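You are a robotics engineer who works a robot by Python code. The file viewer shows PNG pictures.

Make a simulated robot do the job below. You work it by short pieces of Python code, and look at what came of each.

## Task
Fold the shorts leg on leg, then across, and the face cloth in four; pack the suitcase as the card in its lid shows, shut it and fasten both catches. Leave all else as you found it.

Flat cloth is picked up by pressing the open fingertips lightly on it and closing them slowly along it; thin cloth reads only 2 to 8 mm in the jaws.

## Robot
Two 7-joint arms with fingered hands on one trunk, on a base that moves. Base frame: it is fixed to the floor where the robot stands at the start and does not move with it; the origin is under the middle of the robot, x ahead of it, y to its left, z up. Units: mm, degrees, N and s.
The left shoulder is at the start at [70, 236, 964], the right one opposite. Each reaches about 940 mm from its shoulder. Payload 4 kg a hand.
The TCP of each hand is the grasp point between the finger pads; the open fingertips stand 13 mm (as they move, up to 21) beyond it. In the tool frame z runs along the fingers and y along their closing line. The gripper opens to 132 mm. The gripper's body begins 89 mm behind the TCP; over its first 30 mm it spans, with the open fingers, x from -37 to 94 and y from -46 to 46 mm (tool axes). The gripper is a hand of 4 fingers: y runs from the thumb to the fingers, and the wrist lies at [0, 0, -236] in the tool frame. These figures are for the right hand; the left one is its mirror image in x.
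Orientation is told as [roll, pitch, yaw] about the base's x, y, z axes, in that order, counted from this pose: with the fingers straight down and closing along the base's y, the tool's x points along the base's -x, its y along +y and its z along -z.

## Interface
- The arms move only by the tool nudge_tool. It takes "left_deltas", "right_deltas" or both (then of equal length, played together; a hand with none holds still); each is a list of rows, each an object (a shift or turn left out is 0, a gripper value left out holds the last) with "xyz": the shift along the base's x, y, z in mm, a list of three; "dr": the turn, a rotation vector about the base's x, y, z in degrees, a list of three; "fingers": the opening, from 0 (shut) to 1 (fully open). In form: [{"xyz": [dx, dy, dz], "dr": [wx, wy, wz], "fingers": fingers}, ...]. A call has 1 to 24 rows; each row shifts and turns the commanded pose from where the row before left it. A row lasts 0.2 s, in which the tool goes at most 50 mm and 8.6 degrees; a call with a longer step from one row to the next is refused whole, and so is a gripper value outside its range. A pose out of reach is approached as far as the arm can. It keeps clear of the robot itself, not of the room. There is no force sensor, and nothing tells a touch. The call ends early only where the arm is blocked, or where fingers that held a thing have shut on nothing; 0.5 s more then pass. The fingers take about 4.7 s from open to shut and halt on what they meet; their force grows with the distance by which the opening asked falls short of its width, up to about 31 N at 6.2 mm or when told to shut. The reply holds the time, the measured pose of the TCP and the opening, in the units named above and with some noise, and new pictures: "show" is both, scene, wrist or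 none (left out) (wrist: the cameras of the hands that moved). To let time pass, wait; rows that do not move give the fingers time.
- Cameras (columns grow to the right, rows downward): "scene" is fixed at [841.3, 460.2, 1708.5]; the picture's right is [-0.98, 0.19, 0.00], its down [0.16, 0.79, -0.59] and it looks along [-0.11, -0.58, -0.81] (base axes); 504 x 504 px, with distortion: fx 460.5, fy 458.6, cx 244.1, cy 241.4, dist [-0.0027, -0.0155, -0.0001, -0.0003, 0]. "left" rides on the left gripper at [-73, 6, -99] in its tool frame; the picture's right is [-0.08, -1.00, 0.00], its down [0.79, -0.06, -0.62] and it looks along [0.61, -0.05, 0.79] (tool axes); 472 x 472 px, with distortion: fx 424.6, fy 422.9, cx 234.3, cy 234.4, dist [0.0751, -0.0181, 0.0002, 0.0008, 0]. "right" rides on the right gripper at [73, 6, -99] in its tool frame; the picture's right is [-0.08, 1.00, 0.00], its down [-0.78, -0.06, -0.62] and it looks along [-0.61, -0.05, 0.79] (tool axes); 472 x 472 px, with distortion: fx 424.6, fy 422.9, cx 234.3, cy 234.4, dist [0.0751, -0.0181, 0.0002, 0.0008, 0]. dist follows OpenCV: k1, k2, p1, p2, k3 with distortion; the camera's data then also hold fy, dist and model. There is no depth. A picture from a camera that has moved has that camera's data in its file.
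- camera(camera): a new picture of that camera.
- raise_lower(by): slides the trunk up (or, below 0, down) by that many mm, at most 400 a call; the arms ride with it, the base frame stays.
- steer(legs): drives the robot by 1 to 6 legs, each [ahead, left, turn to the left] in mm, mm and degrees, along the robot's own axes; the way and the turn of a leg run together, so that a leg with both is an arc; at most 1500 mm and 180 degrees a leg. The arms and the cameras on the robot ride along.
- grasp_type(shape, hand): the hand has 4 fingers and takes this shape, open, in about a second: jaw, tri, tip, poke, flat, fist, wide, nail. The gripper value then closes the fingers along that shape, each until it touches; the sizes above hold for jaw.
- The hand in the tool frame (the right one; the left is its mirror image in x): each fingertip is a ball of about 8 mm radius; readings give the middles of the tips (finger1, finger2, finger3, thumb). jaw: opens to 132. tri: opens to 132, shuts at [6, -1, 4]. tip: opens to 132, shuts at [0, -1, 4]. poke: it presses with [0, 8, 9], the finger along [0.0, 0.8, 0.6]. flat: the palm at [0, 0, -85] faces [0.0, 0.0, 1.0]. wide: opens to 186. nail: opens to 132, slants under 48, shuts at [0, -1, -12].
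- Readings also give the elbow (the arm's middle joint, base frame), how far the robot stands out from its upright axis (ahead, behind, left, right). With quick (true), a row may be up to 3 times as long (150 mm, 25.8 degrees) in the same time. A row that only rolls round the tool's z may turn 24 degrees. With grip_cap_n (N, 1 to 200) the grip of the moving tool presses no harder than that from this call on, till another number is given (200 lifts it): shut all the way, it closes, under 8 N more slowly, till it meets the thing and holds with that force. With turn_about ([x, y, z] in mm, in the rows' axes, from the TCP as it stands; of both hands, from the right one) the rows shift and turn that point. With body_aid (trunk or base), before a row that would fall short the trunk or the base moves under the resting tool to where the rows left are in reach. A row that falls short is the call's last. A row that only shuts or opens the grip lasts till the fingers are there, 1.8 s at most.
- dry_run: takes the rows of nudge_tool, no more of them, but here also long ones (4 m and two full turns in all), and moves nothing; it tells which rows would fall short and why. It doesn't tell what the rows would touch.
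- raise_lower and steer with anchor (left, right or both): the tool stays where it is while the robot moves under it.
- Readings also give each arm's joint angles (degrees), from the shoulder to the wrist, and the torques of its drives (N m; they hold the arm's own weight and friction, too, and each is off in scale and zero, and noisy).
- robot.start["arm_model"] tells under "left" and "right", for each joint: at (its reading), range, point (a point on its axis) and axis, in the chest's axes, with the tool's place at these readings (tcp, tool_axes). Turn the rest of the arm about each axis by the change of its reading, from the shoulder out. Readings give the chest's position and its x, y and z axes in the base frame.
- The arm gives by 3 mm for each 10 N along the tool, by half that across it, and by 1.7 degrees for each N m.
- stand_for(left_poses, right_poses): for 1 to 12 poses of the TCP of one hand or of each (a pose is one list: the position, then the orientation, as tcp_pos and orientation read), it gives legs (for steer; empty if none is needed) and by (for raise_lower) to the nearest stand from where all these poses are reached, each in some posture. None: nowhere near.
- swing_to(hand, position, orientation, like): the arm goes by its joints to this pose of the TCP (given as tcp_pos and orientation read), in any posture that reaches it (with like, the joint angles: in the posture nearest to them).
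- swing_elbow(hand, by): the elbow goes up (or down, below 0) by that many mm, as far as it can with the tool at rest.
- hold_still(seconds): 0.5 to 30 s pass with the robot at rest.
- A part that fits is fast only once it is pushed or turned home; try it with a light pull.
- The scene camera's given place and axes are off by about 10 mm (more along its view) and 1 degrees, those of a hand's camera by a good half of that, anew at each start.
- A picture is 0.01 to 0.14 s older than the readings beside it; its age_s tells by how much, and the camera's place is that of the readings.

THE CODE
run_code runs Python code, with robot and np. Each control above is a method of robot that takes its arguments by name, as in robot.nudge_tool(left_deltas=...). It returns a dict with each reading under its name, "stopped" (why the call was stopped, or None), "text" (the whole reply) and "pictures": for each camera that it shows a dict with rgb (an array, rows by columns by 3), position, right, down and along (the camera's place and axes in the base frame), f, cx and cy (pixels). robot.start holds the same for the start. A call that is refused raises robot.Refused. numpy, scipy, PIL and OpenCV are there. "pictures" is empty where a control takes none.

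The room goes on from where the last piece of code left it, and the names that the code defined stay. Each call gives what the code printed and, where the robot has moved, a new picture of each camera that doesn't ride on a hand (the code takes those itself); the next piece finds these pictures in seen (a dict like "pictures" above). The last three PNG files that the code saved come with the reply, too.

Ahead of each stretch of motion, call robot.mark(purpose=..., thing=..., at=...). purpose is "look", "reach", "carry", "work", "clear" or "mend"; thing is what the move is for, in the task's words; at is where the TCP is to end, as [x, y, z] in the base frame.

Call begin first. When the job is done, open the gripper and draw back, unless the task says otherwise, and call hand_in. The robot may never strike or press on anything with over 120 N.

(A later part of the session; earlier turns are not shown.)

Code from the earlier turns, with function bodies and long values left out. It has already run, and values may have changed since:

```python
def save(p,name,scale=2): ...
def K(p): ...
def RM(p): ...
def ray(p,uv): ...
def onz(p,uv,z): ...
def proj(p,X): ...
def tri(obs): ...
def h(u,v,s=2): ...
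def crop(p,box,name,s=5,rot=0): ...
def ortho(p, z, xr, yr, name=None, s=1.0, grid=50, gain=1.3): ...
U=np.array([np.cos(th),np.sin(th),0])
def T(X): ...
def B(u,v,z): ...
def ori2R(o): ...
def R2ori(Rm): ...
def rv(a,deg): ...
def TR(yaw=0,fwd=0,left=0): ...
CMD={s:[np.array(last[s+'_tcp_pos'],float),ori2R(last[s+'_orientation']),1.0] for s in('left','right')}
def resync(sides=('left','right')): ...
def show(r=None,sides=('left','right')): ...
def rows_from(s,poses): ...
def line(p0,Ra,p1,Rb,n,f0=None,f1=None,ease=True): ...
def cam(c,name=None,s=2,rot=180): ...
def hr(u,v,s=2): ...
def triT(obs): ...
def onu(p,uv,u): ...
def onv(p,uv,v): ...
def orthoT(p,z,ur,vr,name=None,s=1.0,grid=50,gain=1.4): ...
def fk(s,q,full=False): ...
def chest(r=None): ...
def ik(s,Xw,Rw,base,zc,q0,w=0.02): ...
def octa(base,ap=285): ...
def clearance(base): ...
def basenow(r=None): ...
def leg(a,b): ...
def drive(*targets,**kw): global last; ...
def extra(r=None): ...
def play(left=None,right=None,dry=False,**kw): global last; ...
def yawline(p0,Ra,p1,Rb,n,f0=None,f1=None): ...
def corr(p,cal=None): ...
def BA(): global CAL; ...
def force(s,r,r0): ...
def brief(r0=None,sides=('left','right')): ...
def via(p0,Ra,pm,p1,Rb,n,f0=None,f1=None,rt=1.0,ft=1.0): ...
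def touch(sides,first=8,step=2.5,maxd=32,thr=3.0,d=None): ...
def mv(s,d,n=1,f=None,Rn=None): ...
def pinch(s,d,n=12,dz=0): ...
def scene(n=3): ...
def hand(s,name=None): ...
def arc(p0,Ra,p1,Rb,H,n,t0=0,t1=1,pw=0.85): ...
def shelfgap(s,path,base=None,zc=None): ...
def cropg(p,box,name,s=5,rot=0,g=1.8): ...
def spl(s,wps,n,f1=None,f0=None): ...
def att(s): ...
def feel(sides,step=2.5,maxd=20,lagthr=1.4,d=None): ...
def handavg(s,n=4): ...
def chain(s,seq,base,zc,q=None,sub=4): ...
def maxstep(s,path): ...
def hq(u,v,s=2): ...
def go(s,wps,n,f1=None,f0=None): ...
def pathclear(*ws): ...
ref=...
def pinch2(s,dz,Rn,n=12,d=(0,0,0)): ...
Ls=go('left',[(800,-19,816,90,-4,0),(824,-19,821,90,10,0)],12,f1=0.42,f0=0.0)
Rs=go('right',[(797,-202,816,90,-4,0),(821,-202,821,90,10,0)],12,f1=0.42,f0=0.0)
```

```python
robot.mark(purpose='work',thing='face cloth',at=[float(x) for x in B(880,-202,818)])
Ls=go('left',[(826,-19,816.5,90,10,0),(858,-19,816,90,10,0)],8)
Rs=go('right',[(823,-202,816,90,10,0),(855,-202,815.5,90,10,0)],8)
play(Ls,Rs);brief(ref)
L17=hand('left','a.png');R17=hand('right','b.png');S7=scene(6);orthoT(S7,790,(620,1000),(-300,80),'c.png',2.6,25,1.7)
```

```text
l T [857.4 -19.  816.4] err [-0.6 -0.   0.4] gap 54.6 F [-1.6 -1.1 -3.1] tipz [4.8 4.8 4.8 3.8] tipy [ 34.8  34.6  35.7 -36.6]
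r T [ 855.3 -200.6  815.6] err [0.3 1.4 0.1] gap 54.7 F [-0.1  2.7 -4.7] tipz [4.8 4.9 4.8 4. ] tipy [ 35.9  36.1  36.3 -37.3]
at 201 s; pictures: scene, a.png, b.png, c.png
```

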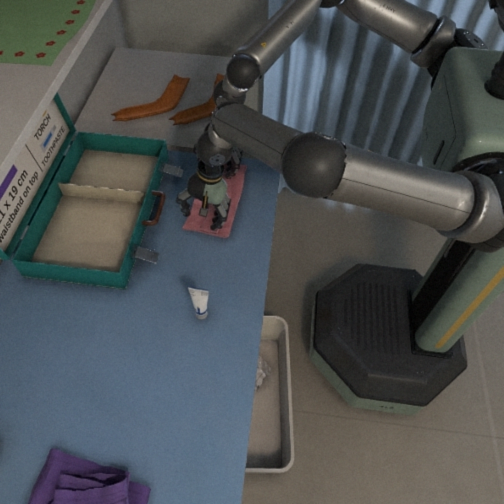

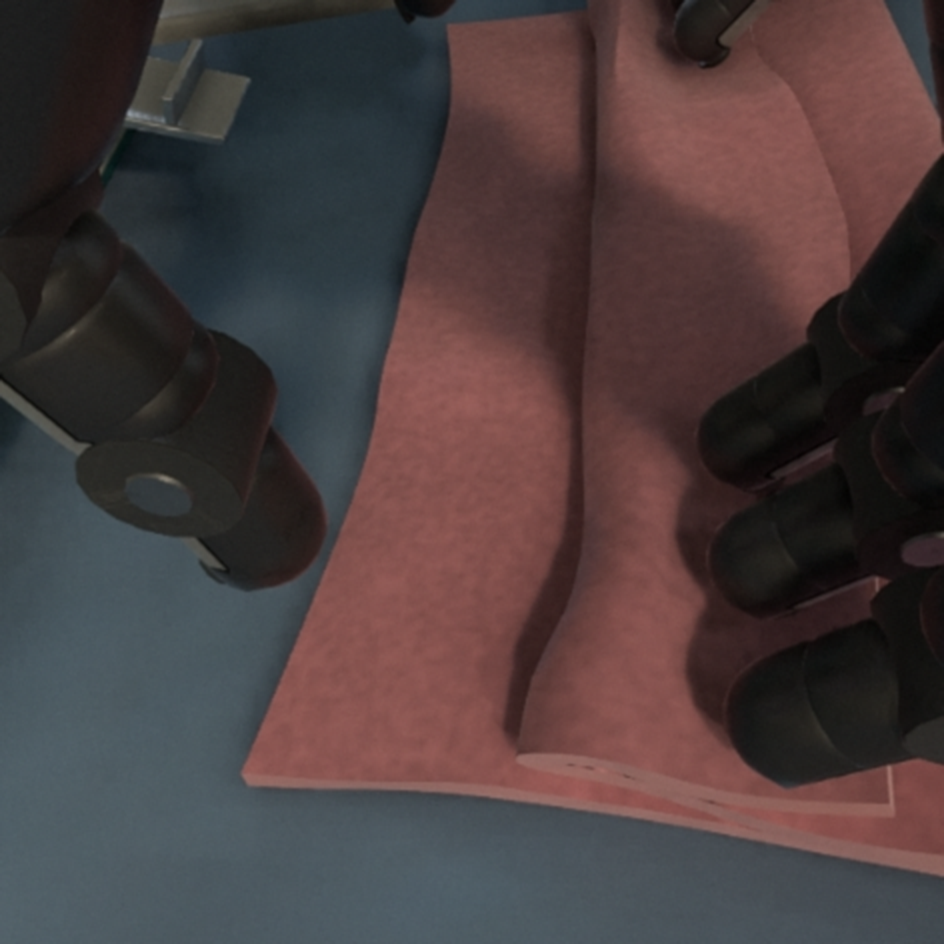

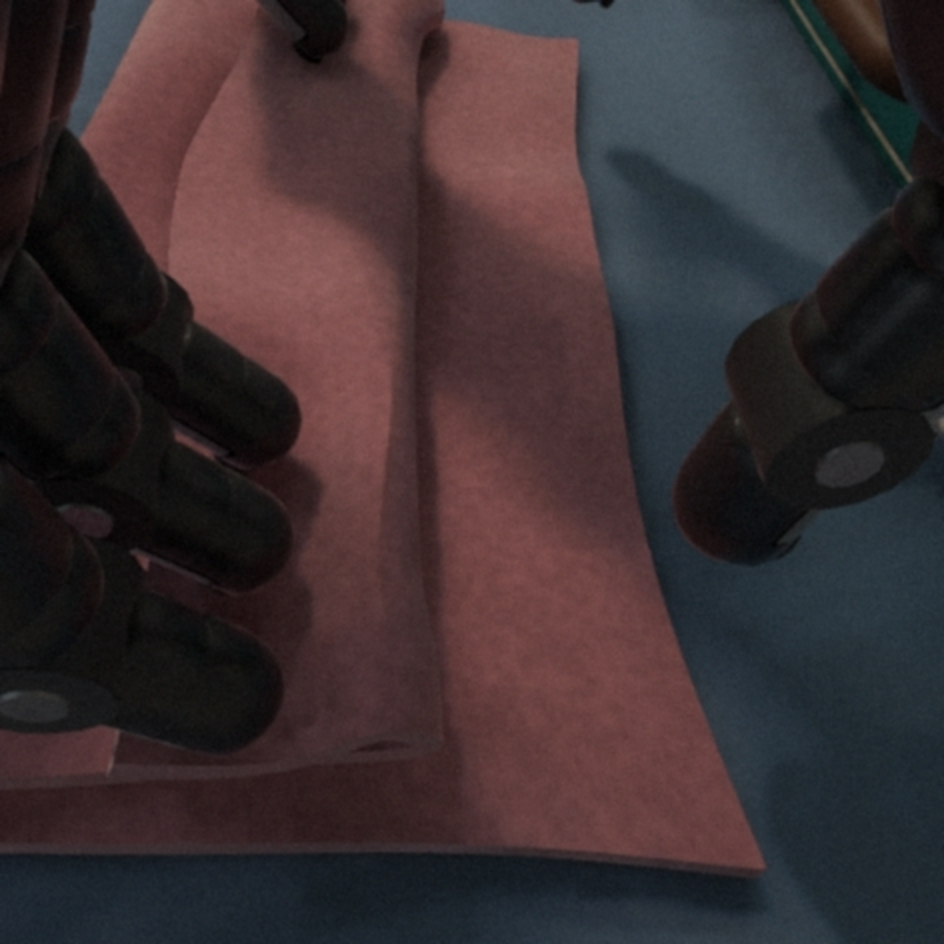

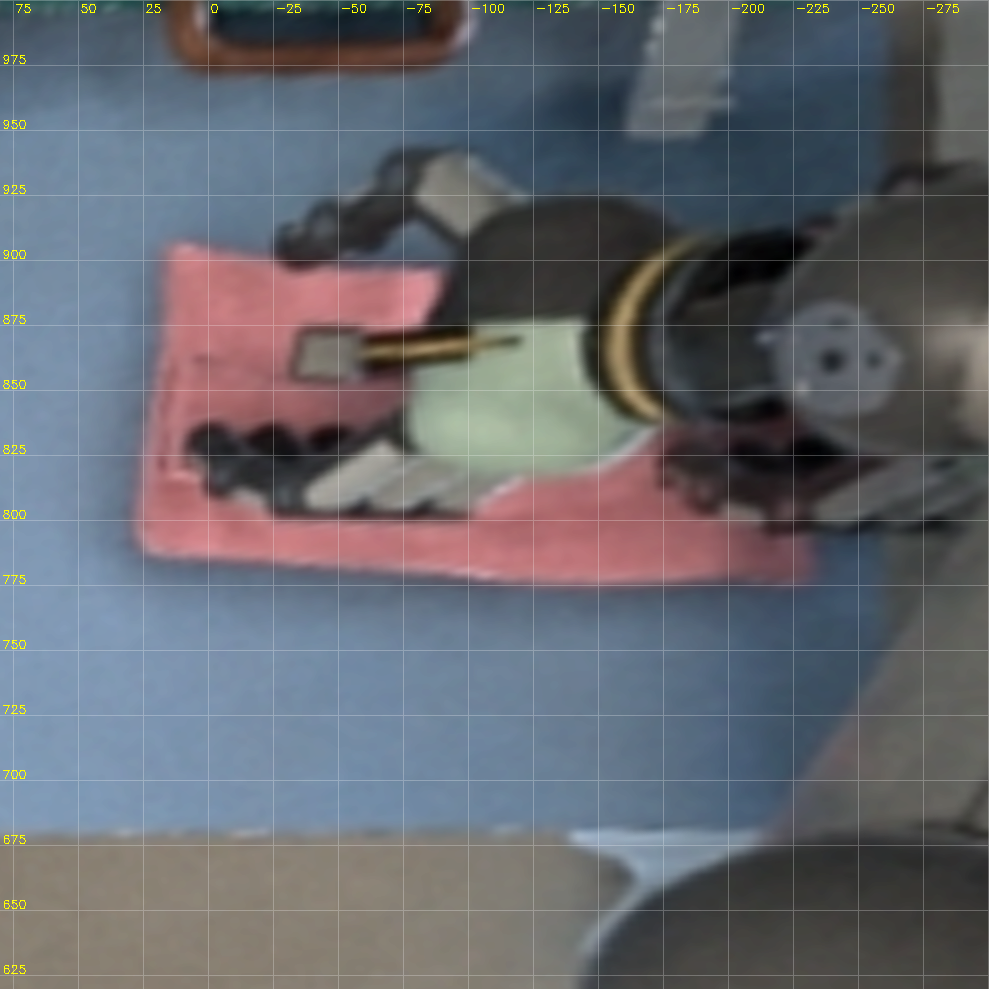

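```python
robot.mark(purpose='mend',thing='face cloth',at=[float(x) for x in B(735,-200,830)])
Ls=go('left',[(772,-19,815.5,90,10,0)],9)
Rs=go('right',[(776,-202,815,90,10,0)],9)
play(Ls,Rs)
Ls=go('left',[(765,-19,835,90,6,0),(730,-22,838,90,0,0)],9,f1=0.11)
Rs=go('right',[(768,-202,835,90,6,0),(730,-198,838,90,0,0)],9,f1=0.11)
play(Ls,Rs);brief()
L17=handavg('left');R17=handavg('right')
orthoT(L17,793,(660,860),(-130,50),'a.png',5,10,1.9);orthoT(R17,793,(660,860),(-270,-90),'b.png',5,10,2.2)
```

```text
l T [730.  -23.  838.4] err [ 0.  -1.   0.4] gap 17.4 F  tipz [5.2 5.2 5.4 3.8] tipy [ 16.4  16.6  15.  -16.8]
r T [ 730.4 -196.6  838.5] err [0.4 1.4 0.5] gap 16.9 F  tipz [5.2 4.4 5.7 3. ] tipy [ 16.1  15.8  16.2 -15.7]
at 206 s; pictures: scene, a.png, b.png
```

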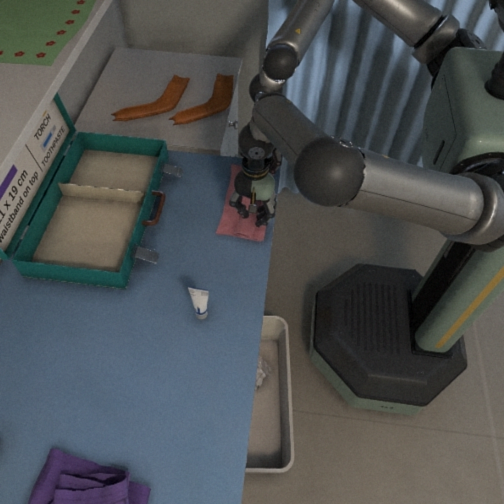

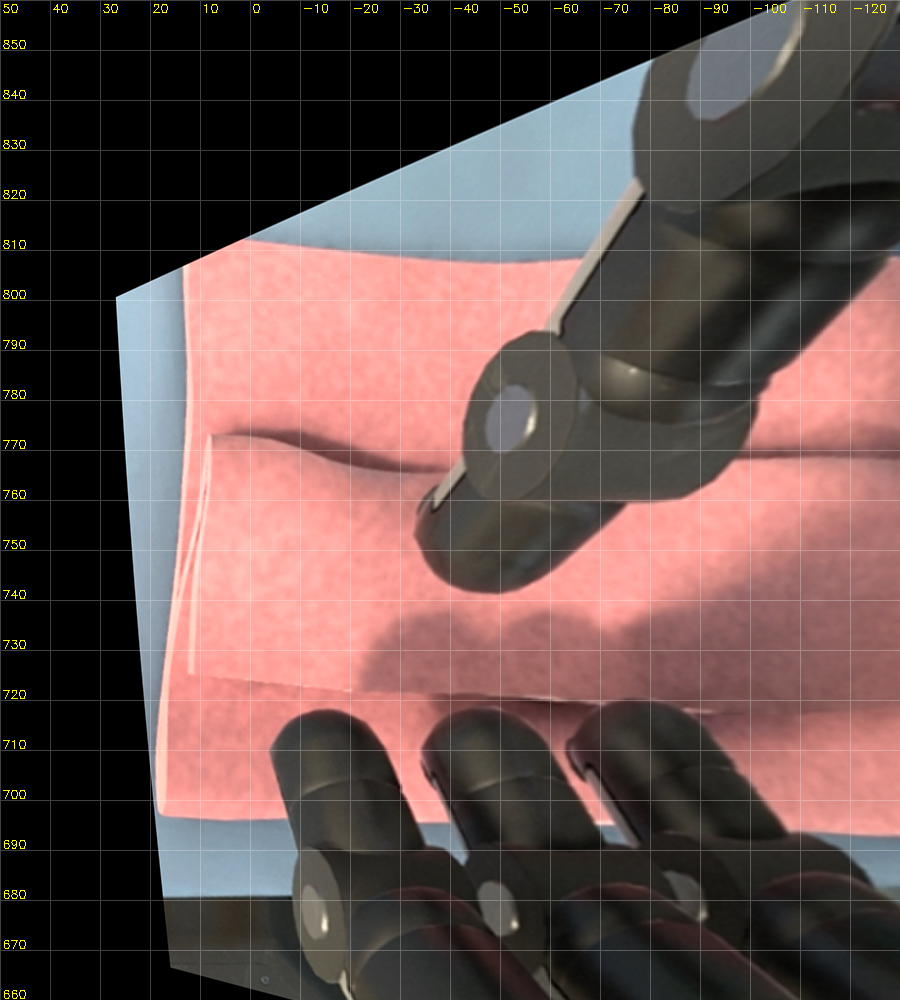

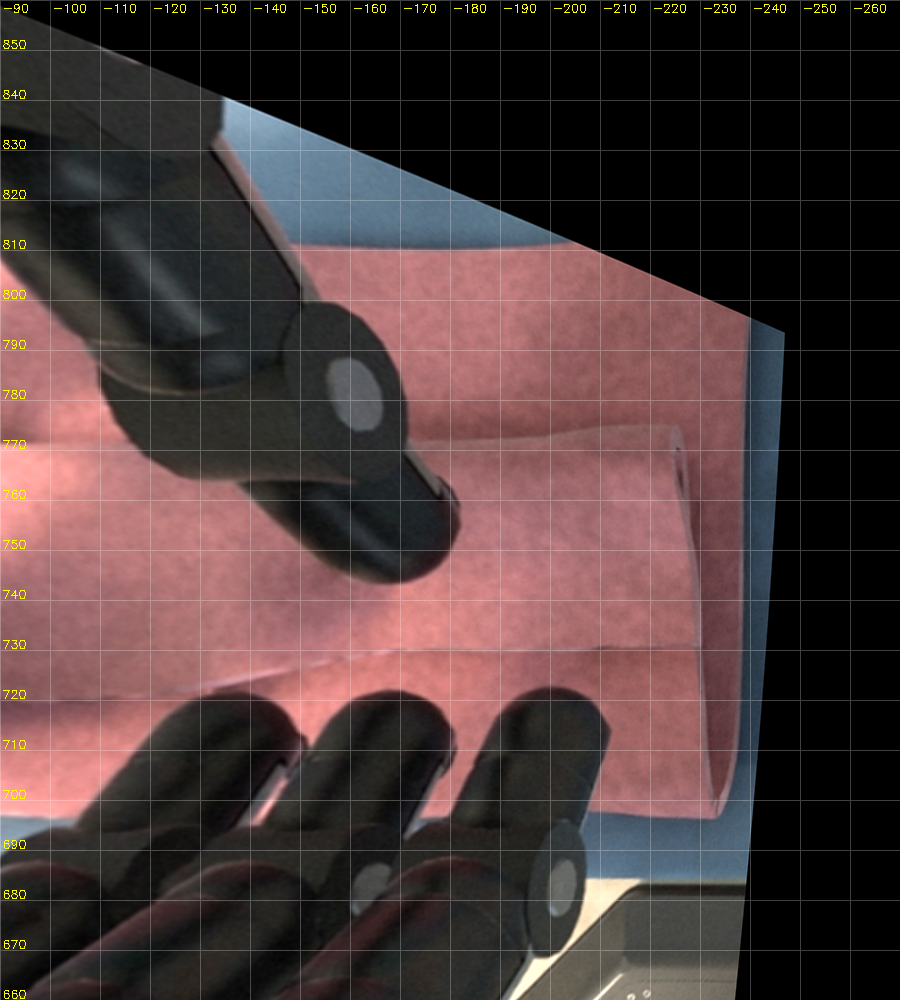

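```python
Ls=go('left',[(721,-27,822,90,0,0),(721,-28,808,90,0,0)],4)
Rs=go('right',[(724,-193,822,90,0,0),(724,-192,808,90,0,0)],4)
play(Ls,Rs)
ref=feel(('left','right'),step=3.0,maxd=15,lagthr=1.5)
robot.mark(purpose='work',thing='face cloth',at=[float(x) for x in B(755,-192,799)])
def spread(s,f1,n=12):
    p,Rm,f=CMD[s];return line(p,Rm,p+U*(f1-f)*132/2,Rm,n,f,f1,ease=False)
play(spread('left',0.56),spread('right',0.56));brief(ref)
L17=hand('left','a.png');R17=hand('right','b.png');S7=scene(6);orthoT(S7,790,(620,1000),(-300,80),'c.png',2.6,25,1.7)
```

```text
l cmd [721. -28. 805.] lag 0.9 F [-1.3  1.   3.2]
r cmd [ 724. -192.  805.] lag 0.0 F [-0.3 -0.3  1.3]
l cmd [721. -28. 802.] lag 2.1 F [-1.3  1.4  6.7]
r cmd [ 724. -192.  802.] lag 1.2 F [-0.  -0.3  3.4]
r cmd [ 724. -192.  799.] lag 2.9 F [-0.8 -1.1  8.7]
l T [750.7 -28.3 802.7] err [ 0.  -0.3  0.7] gap 75.5 F [-1.9 -1.2  1.2] tipz [5.3 5.2 4.7 2.1] tipy [ 44.5  42.7  45.2 -50.7]
r T [ 755.3 -189.8  801.2] err [1.6 2.2 2.2] gap 72.9 F [1.6 1.3 1.6] tipz [4.8 5.5 4.7 3. ] tipy [ 44.8  45.1  44.8 -46.1]
at 212 s; pictures: scene, a.png, b.png, c.png
```

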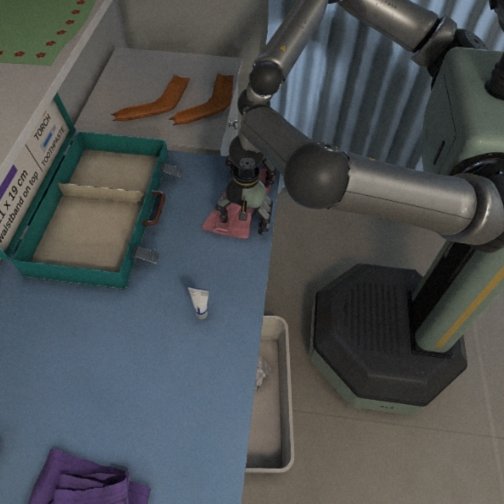

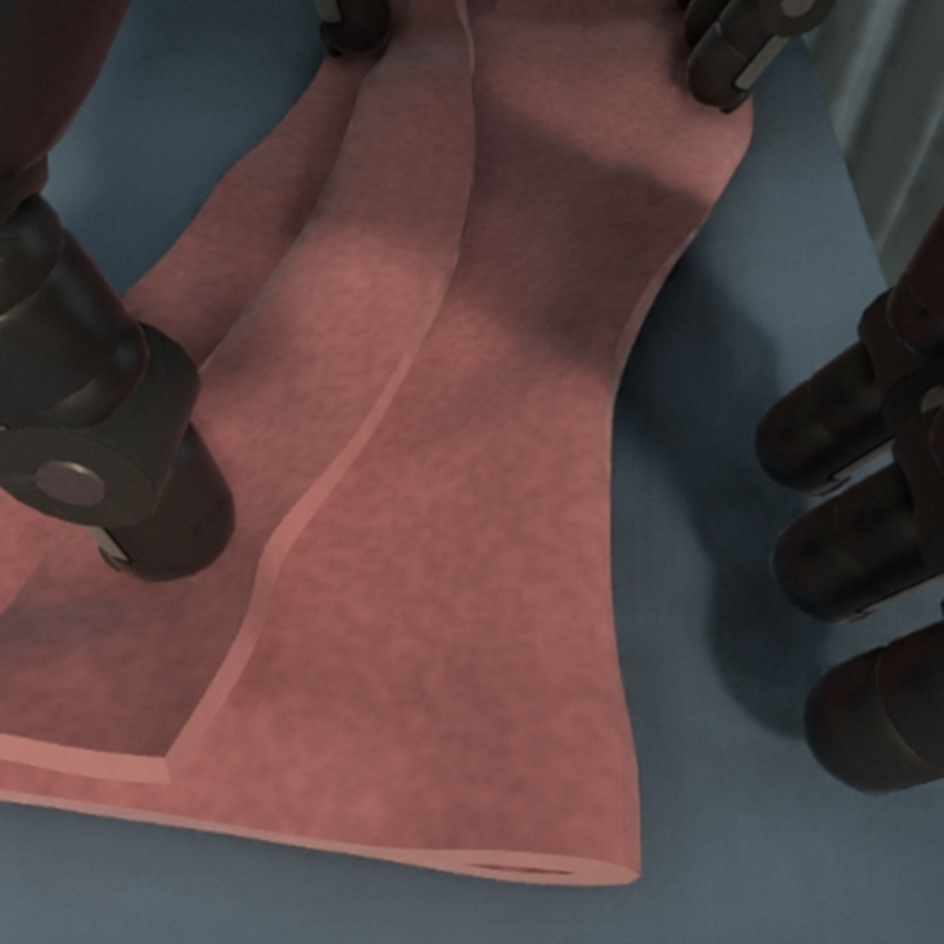

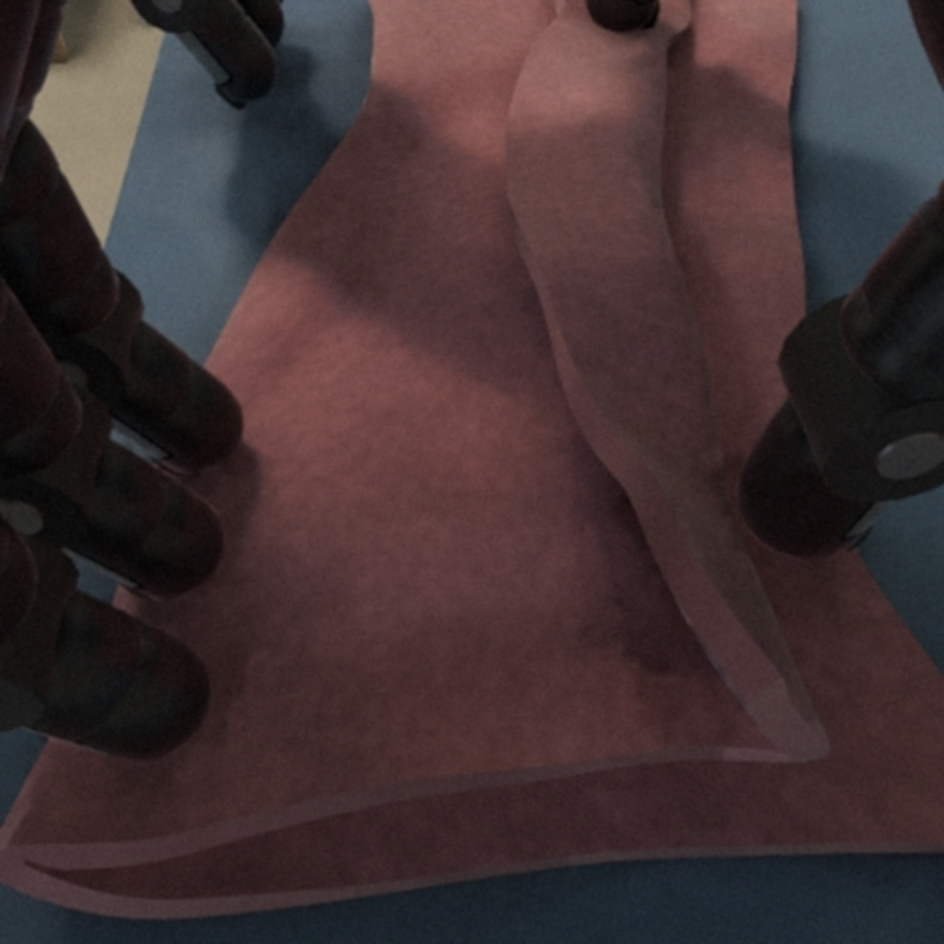

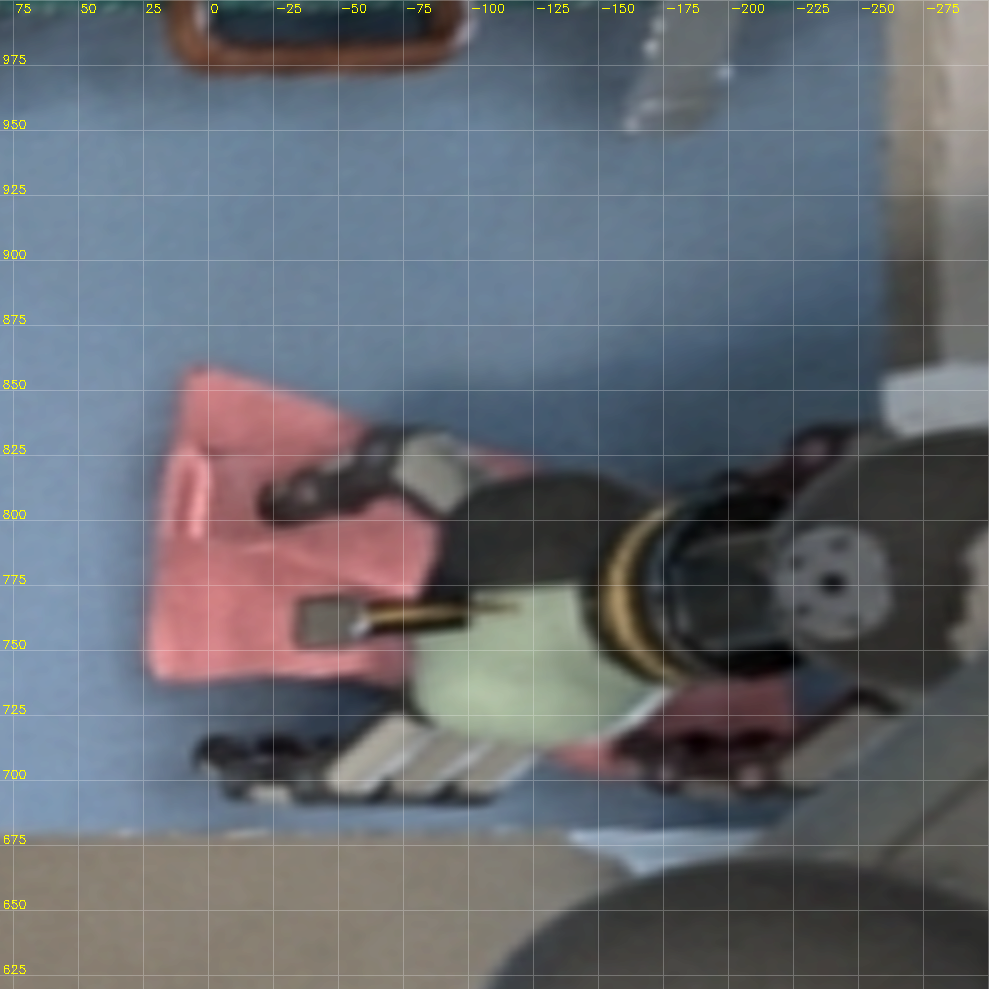

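```python
import inspect
brief()
S=scene(6)
orthoT(S,786,(640,1000),(-320,120),'o1.png',2.5,50,1.0)
L=handavg('left',4); Rr=handavg('right',4)
from PIL import Image
Image.fromarray(np.hstack([np.rot90(L['rgb'],2),np.rot90(Rr['rgb'],2)]).astype(np.uint8)).resize((1888,944),Image.LANCZOS).save('hh.png')
```

```text
l T [750.7 -28.3 802.7] err [ 0.  -0.3  0.7] gap 75.5 F  tipz [5.3 5.2 4.7 2.1] tipy [ 44.5  42.7  45.2 -50.7]
r T [ 755.3 -189.8  801.2] err [1.6 2.2 2.2] gap 72.9 F  tipz [4.8 5.5 4.7 3. ] tipy [ 44.8  45.1  44.8 -46.1]
at 212 s; pictures: o1.png, hh.png
```

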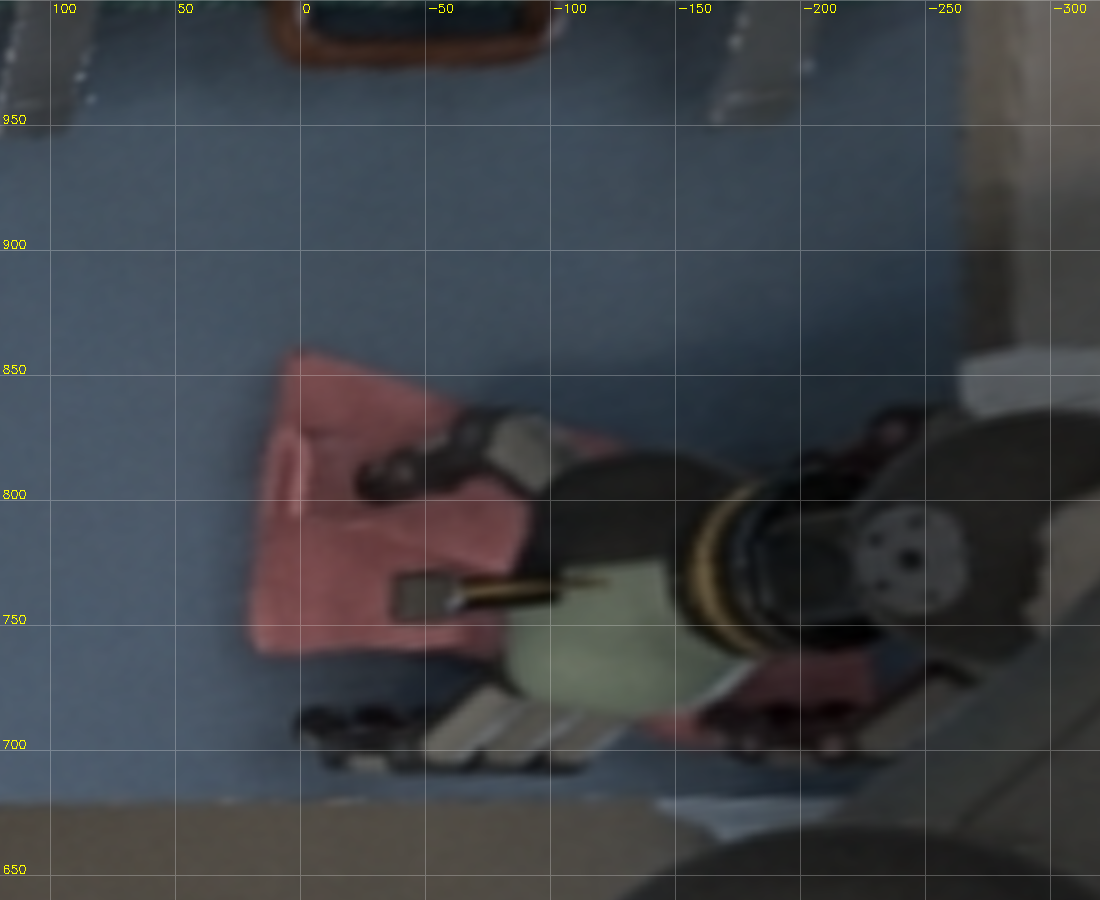

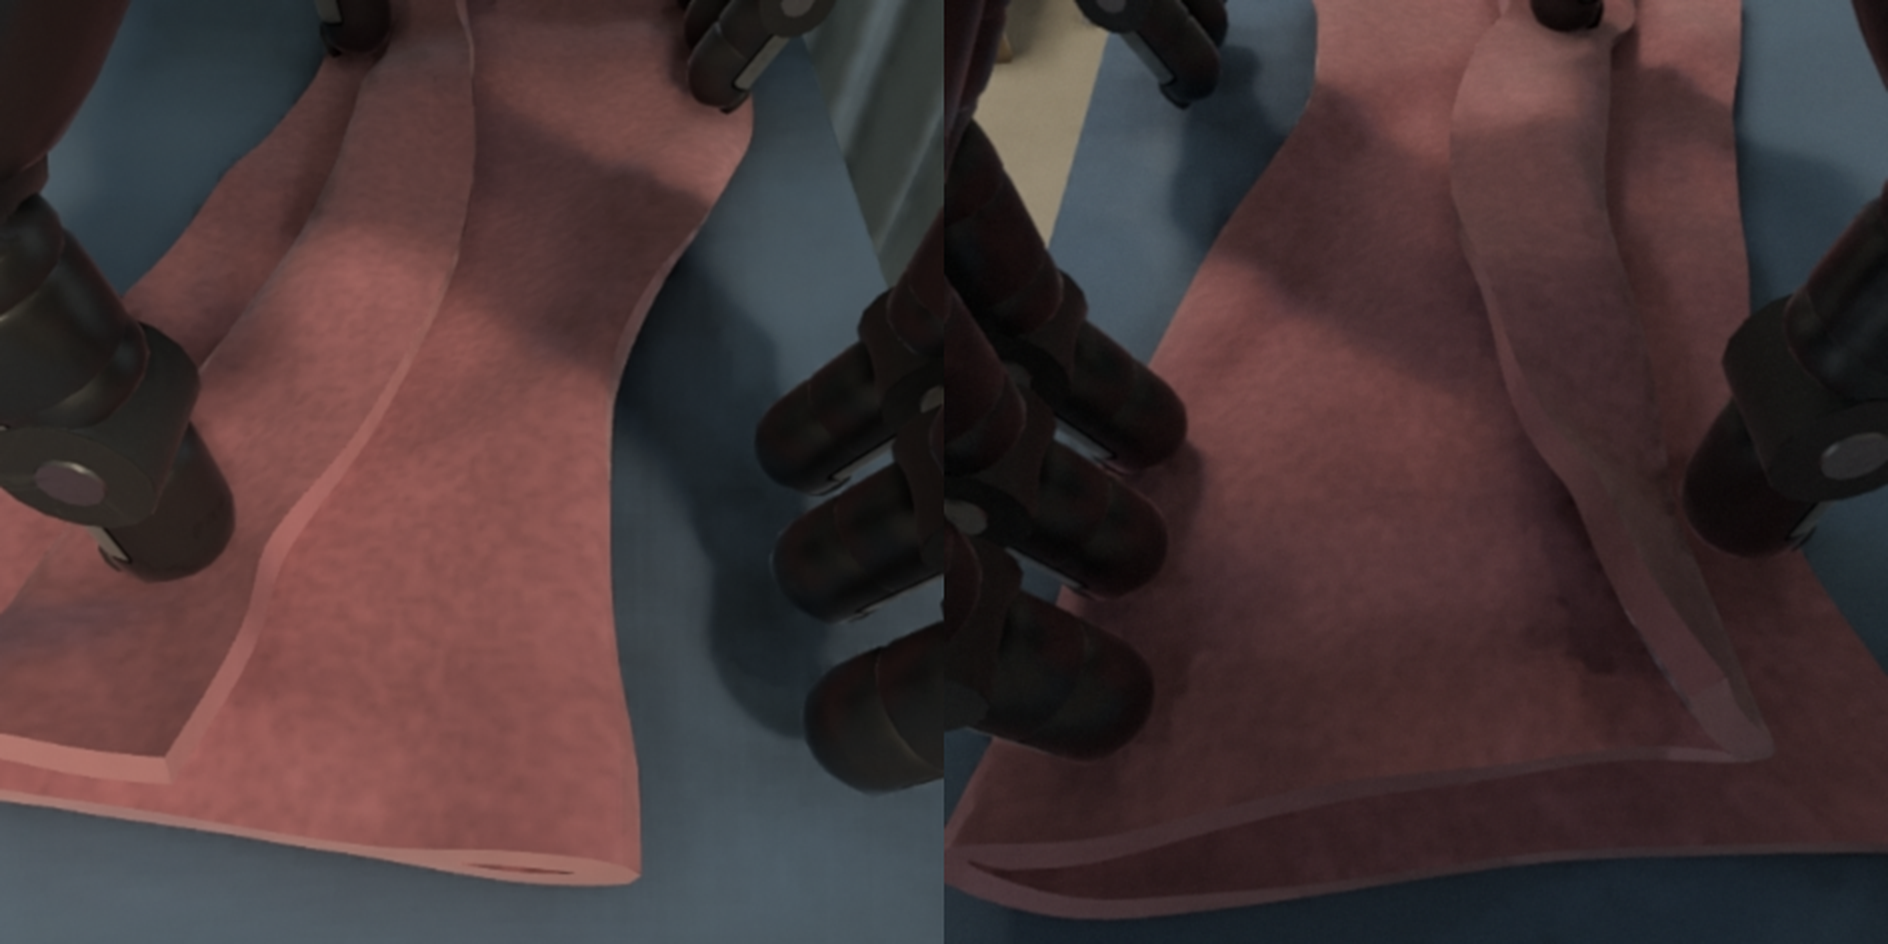

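```python
orthoT(L,793,(670,890),(-240,50),'o1.png',3.5,20,1.6)
orthoT(Rr,793,(670,890),(-260,30),'o2.png',3.5,20,1.8)
for nm,p,pts in (('L',L,{'cuffcorner':(168,760,797),'foldL':(638,875,788),'edge_thumb':(272,545,797),'edge_mid':(440,300,799)}),('R',Rr,{'cuffcorner':(1770-944,752,803),'foldR':(5,870,788),'edge1':(1570-944,490,805),'edge2':(1460-944,220,800)})):
    for k,(a,b,z) in pts.items(): print(nm,k,T(onz(p,hr(a,b),z)))
print(triT([(L,hr(472,130)),(Rr,hr(1570-944,490))]))
```

```text
L cuffcorner [790.4   7.2 797. ]
L foldL [734.4  13.3 788. ]
L edge_thumb [785.4 -23.5 797. ]
L edge_mid [767.  -75.3 799. ]
R cuffcorner [ 791.1 -227.8  803. ]
R foldR [ 696.2 -228.4  788. ]
R edge1 [ 775.6 -191.6  805. ]
R edge2 [ 767.9 -123.2  800. ]
(array([ 776.1, -171.8,  776.6]), [6.7, 6.7])
at 212 s; pictures: o1.png, o2.png
```

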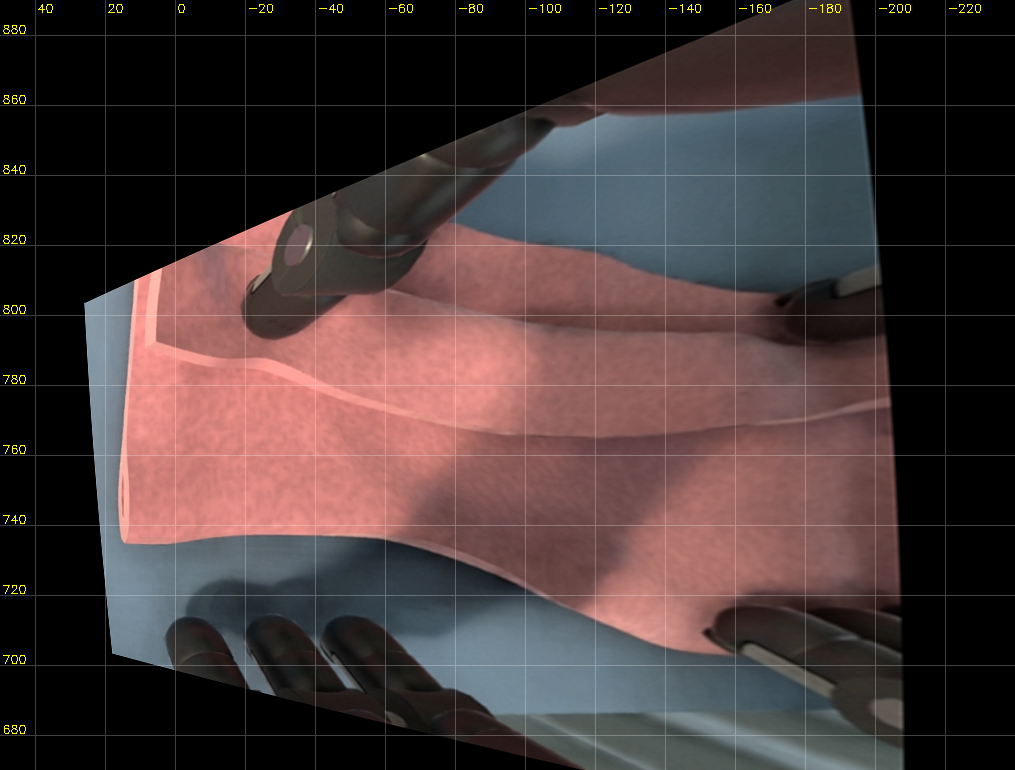

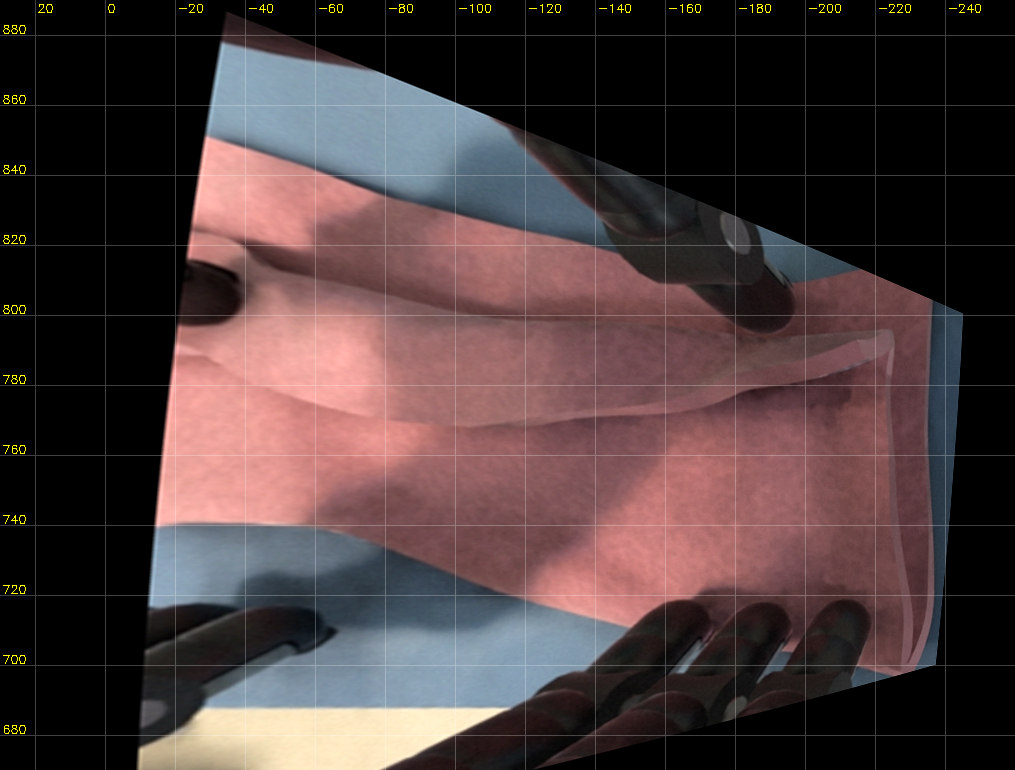

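```python
robot.mark(purpose='mend',thing='face cloth',at=list(B(763,-27,801)))
# left: fingers at 748, thumb 779 ; right: fingers 716, thumb 762
pl=go('left',[(754,-28,818,90,0,0),(762.5,-27,818,90,0,0),(762.5,-27,807,90,0,0)],13)
pr=go('right',[(756,-188,826,90,0,0),(738,-170,826,90,0,0),(738,-168,807,90,0,0)],13)
def withf(P,f0,f1,a,b):
    n=len(P);return [(p,Rm,float(np.interp(i+1,[a,b],[f0,f1]))) for i,(p,Rm,_) in enumerate(P)]
pl=withf(pl,CMD['left'][2],0.10,2,12);pr=withf(pr,CMD['right'][2],0.21,3,11)
play(left=pl,right=pr)
r0=feel(('left','right'),2.5,10,1.4)
brief(r0)
L=handavg('left',3); Rr=handavg('right',3)
def two(L,Rr,name='hh.png',g=1.4):
    Image.fromarray(np.clip(np.hstack([np.rot90(L['rgb'],2),np.rot90(Rr['rgb'],2)])*g,0,255).astype(np.uint8)).resize((1888,944),Image.LANCZOS).save(name)
two(L,Rr)
```

```text
l cmd [762.5 -27.  804.5] lag 0.3 F [-0.2 -0.2 -0.6]
r cmd [ 738.  -168.   804.5] lag 0.5 F [-0.5 -0.8  0.6]
l cmd [762.5 -27.  802. ] lag 1.5 F [-1.   0.2  3. ]
r cmd [ 738. -168.  802.] lag 1.1 F [-0.7 -0.4  2.8]
r cmd [ 738.  -168.   799.5] lag 2.5 F [-0.9 -0.8  4.8]
l T [762.7 -27.6 803.7] err [ 0.2 -0.6  1.7] gap 6.2 F [-1.4  0.5  3.4] tipz [3.6 5.4 4.3 2.5] tipy [ 8.9 12.4  8.7 -9.7]
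r T [ 738.3 -166.2  801.7] err [0.3 1.8 2.2] gap 20.4 F [-0.9 -0.8  4.8] tipz [4.8 4.9 5.2 3.2] tipy [ 17.6  18.3  19.4 -19.7]
at 217 s; pictures: scene, hh.png
```

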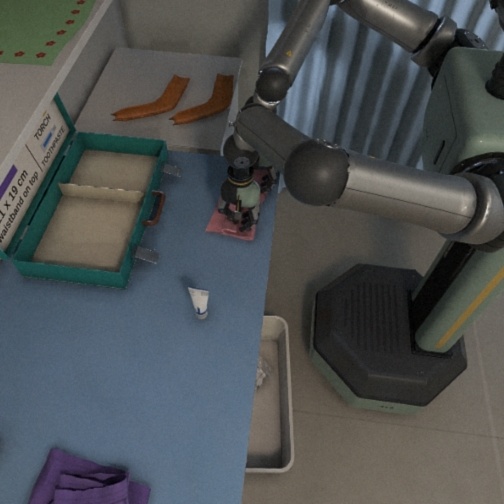

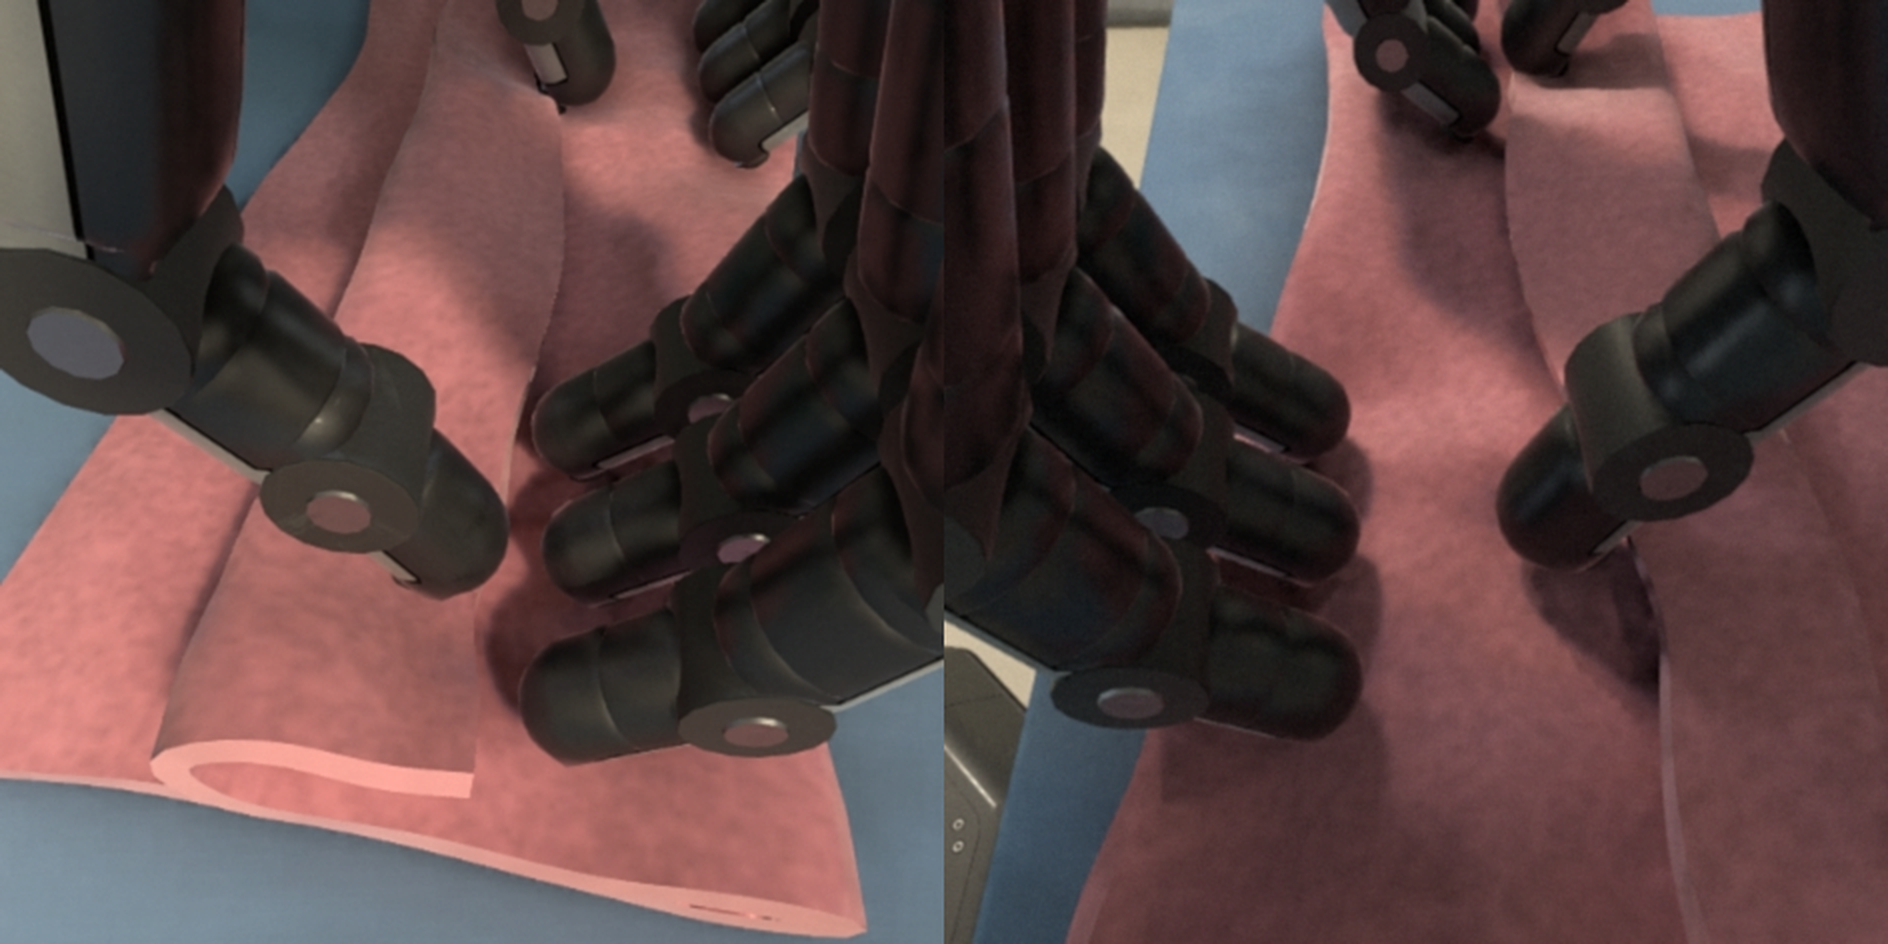

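```python
play(left=mv('left',(0,0,-3.5),1))
brief(r0)
L=handavg('left',3); Rr=handavg('right',3)
orthoT(L,793,(670,890),(-240,50),'o1.png',3.5,20,1.6)
orthoT(Rr,793,(670,890),(-260,30),'o2.png',3.5,20,1.8)
```

```text
l T [762.8 -27.5 802.1] err [ 0.3 -0.5  3.6] gap 6.3 F [-1.2  0.9  8.1] tipz [3.6 5.4 4.3 2.3] tipy [  8.9  12.4   8.7 -10.8]
r T [ 738.3 -166.2  801.9] err [0.3 1.8 2.4] gap 20.3 F [-1.  -1.   5.5] tipz [4.8 4.9 5.2 3.2] tipy [ 17.6  18.3  19.4 -19.7]
at 217 s; pictures: scene, o1.png, o2.png
```

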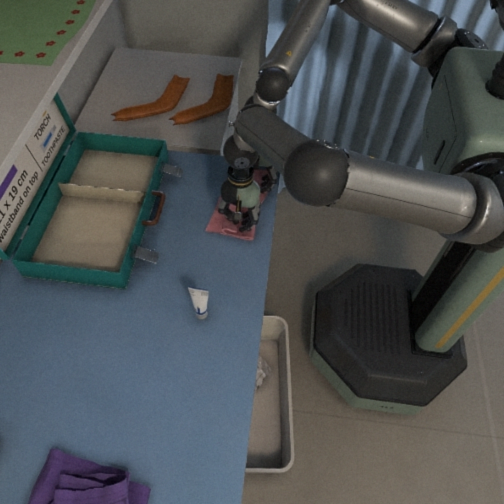

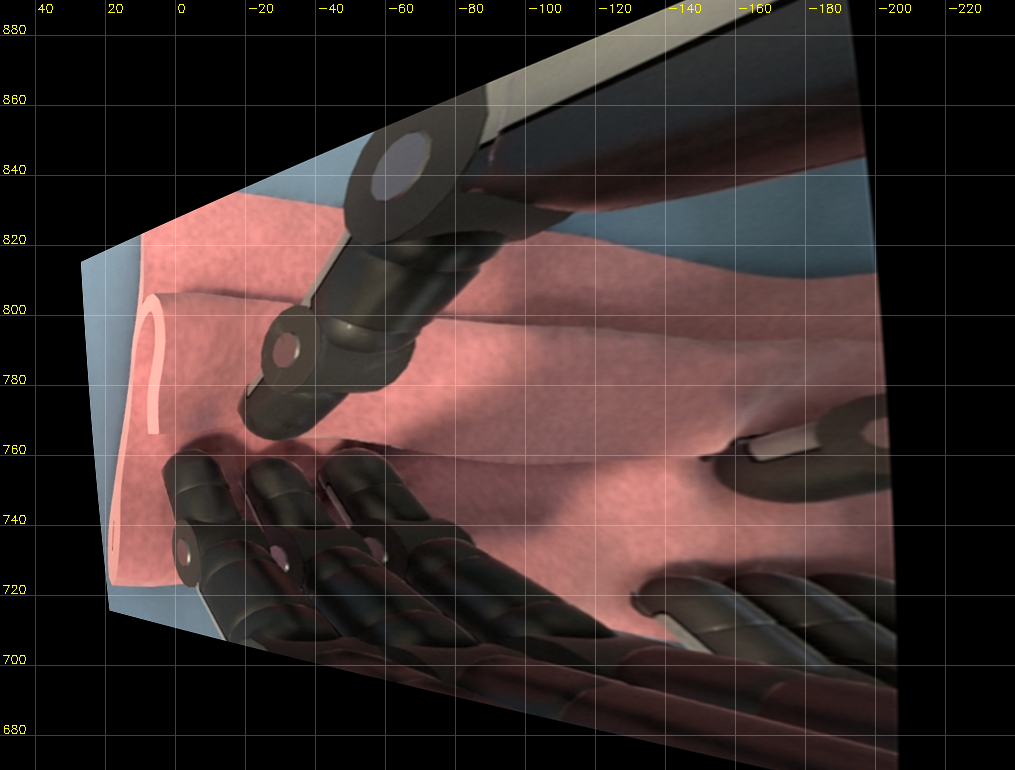

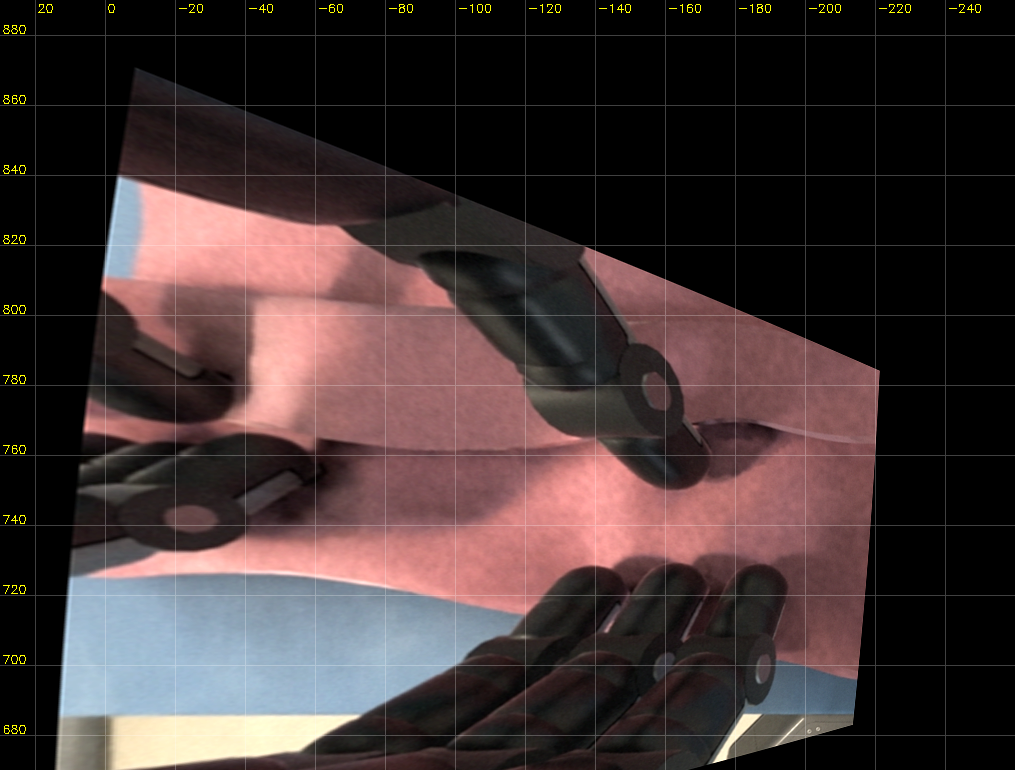

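```python
def spread2(s,f1,n,tilt1,d=(0,0,0),f0=None):
    p,Rm,f=CMD[s];a=att(s);f=f if f0 is None else f0
    Pf=p+Rm@np.array([0,8+66*f,5]);out=[]
    for i in range(1,n+1):
        t=i/n;ff=f+(f1-f)*t;tl=a[4]+(tilt1-a[4])*min(1,t*3);Rn=TR(a[3],tl,a[5])
        out.append((Pf+B(*d)*t-Rn@np.array([0,8+66*ff,5]),Rn,ff))
    return out
robot.mark(purpose='work',thing='face cloth',at=list(B(780,-27,799)))
play(left=spread2('left',0.45,11,1.5,(-8,0,-0.5)),right=spread2('right',0.56,11,0,(0,0,-0.5)))
brief(r0)
L=handavg('left',3); Rr=handavg('right',3);two(L,Rr)
```

```text
l T [776.4 -27.3 801.7] err [-1.1 -0.3  2.7] gap 42.7 F [-2.7 -0.5  4.6] tipz [4.5 3.4 4.9 1.3] tipy [ 28.9  30.3  28.9 -24.9]
r T [ 761.2 -167.1  801. ] err [0.1 0.9 2. ] gap 61.0 F [-2.4  0.2  3.4] tipz [5.2 5.  4.4 2.4] tipy [ 40.7  40.1  40.4 -36. ]
at 220 s; pictures: scene, hh.png
```

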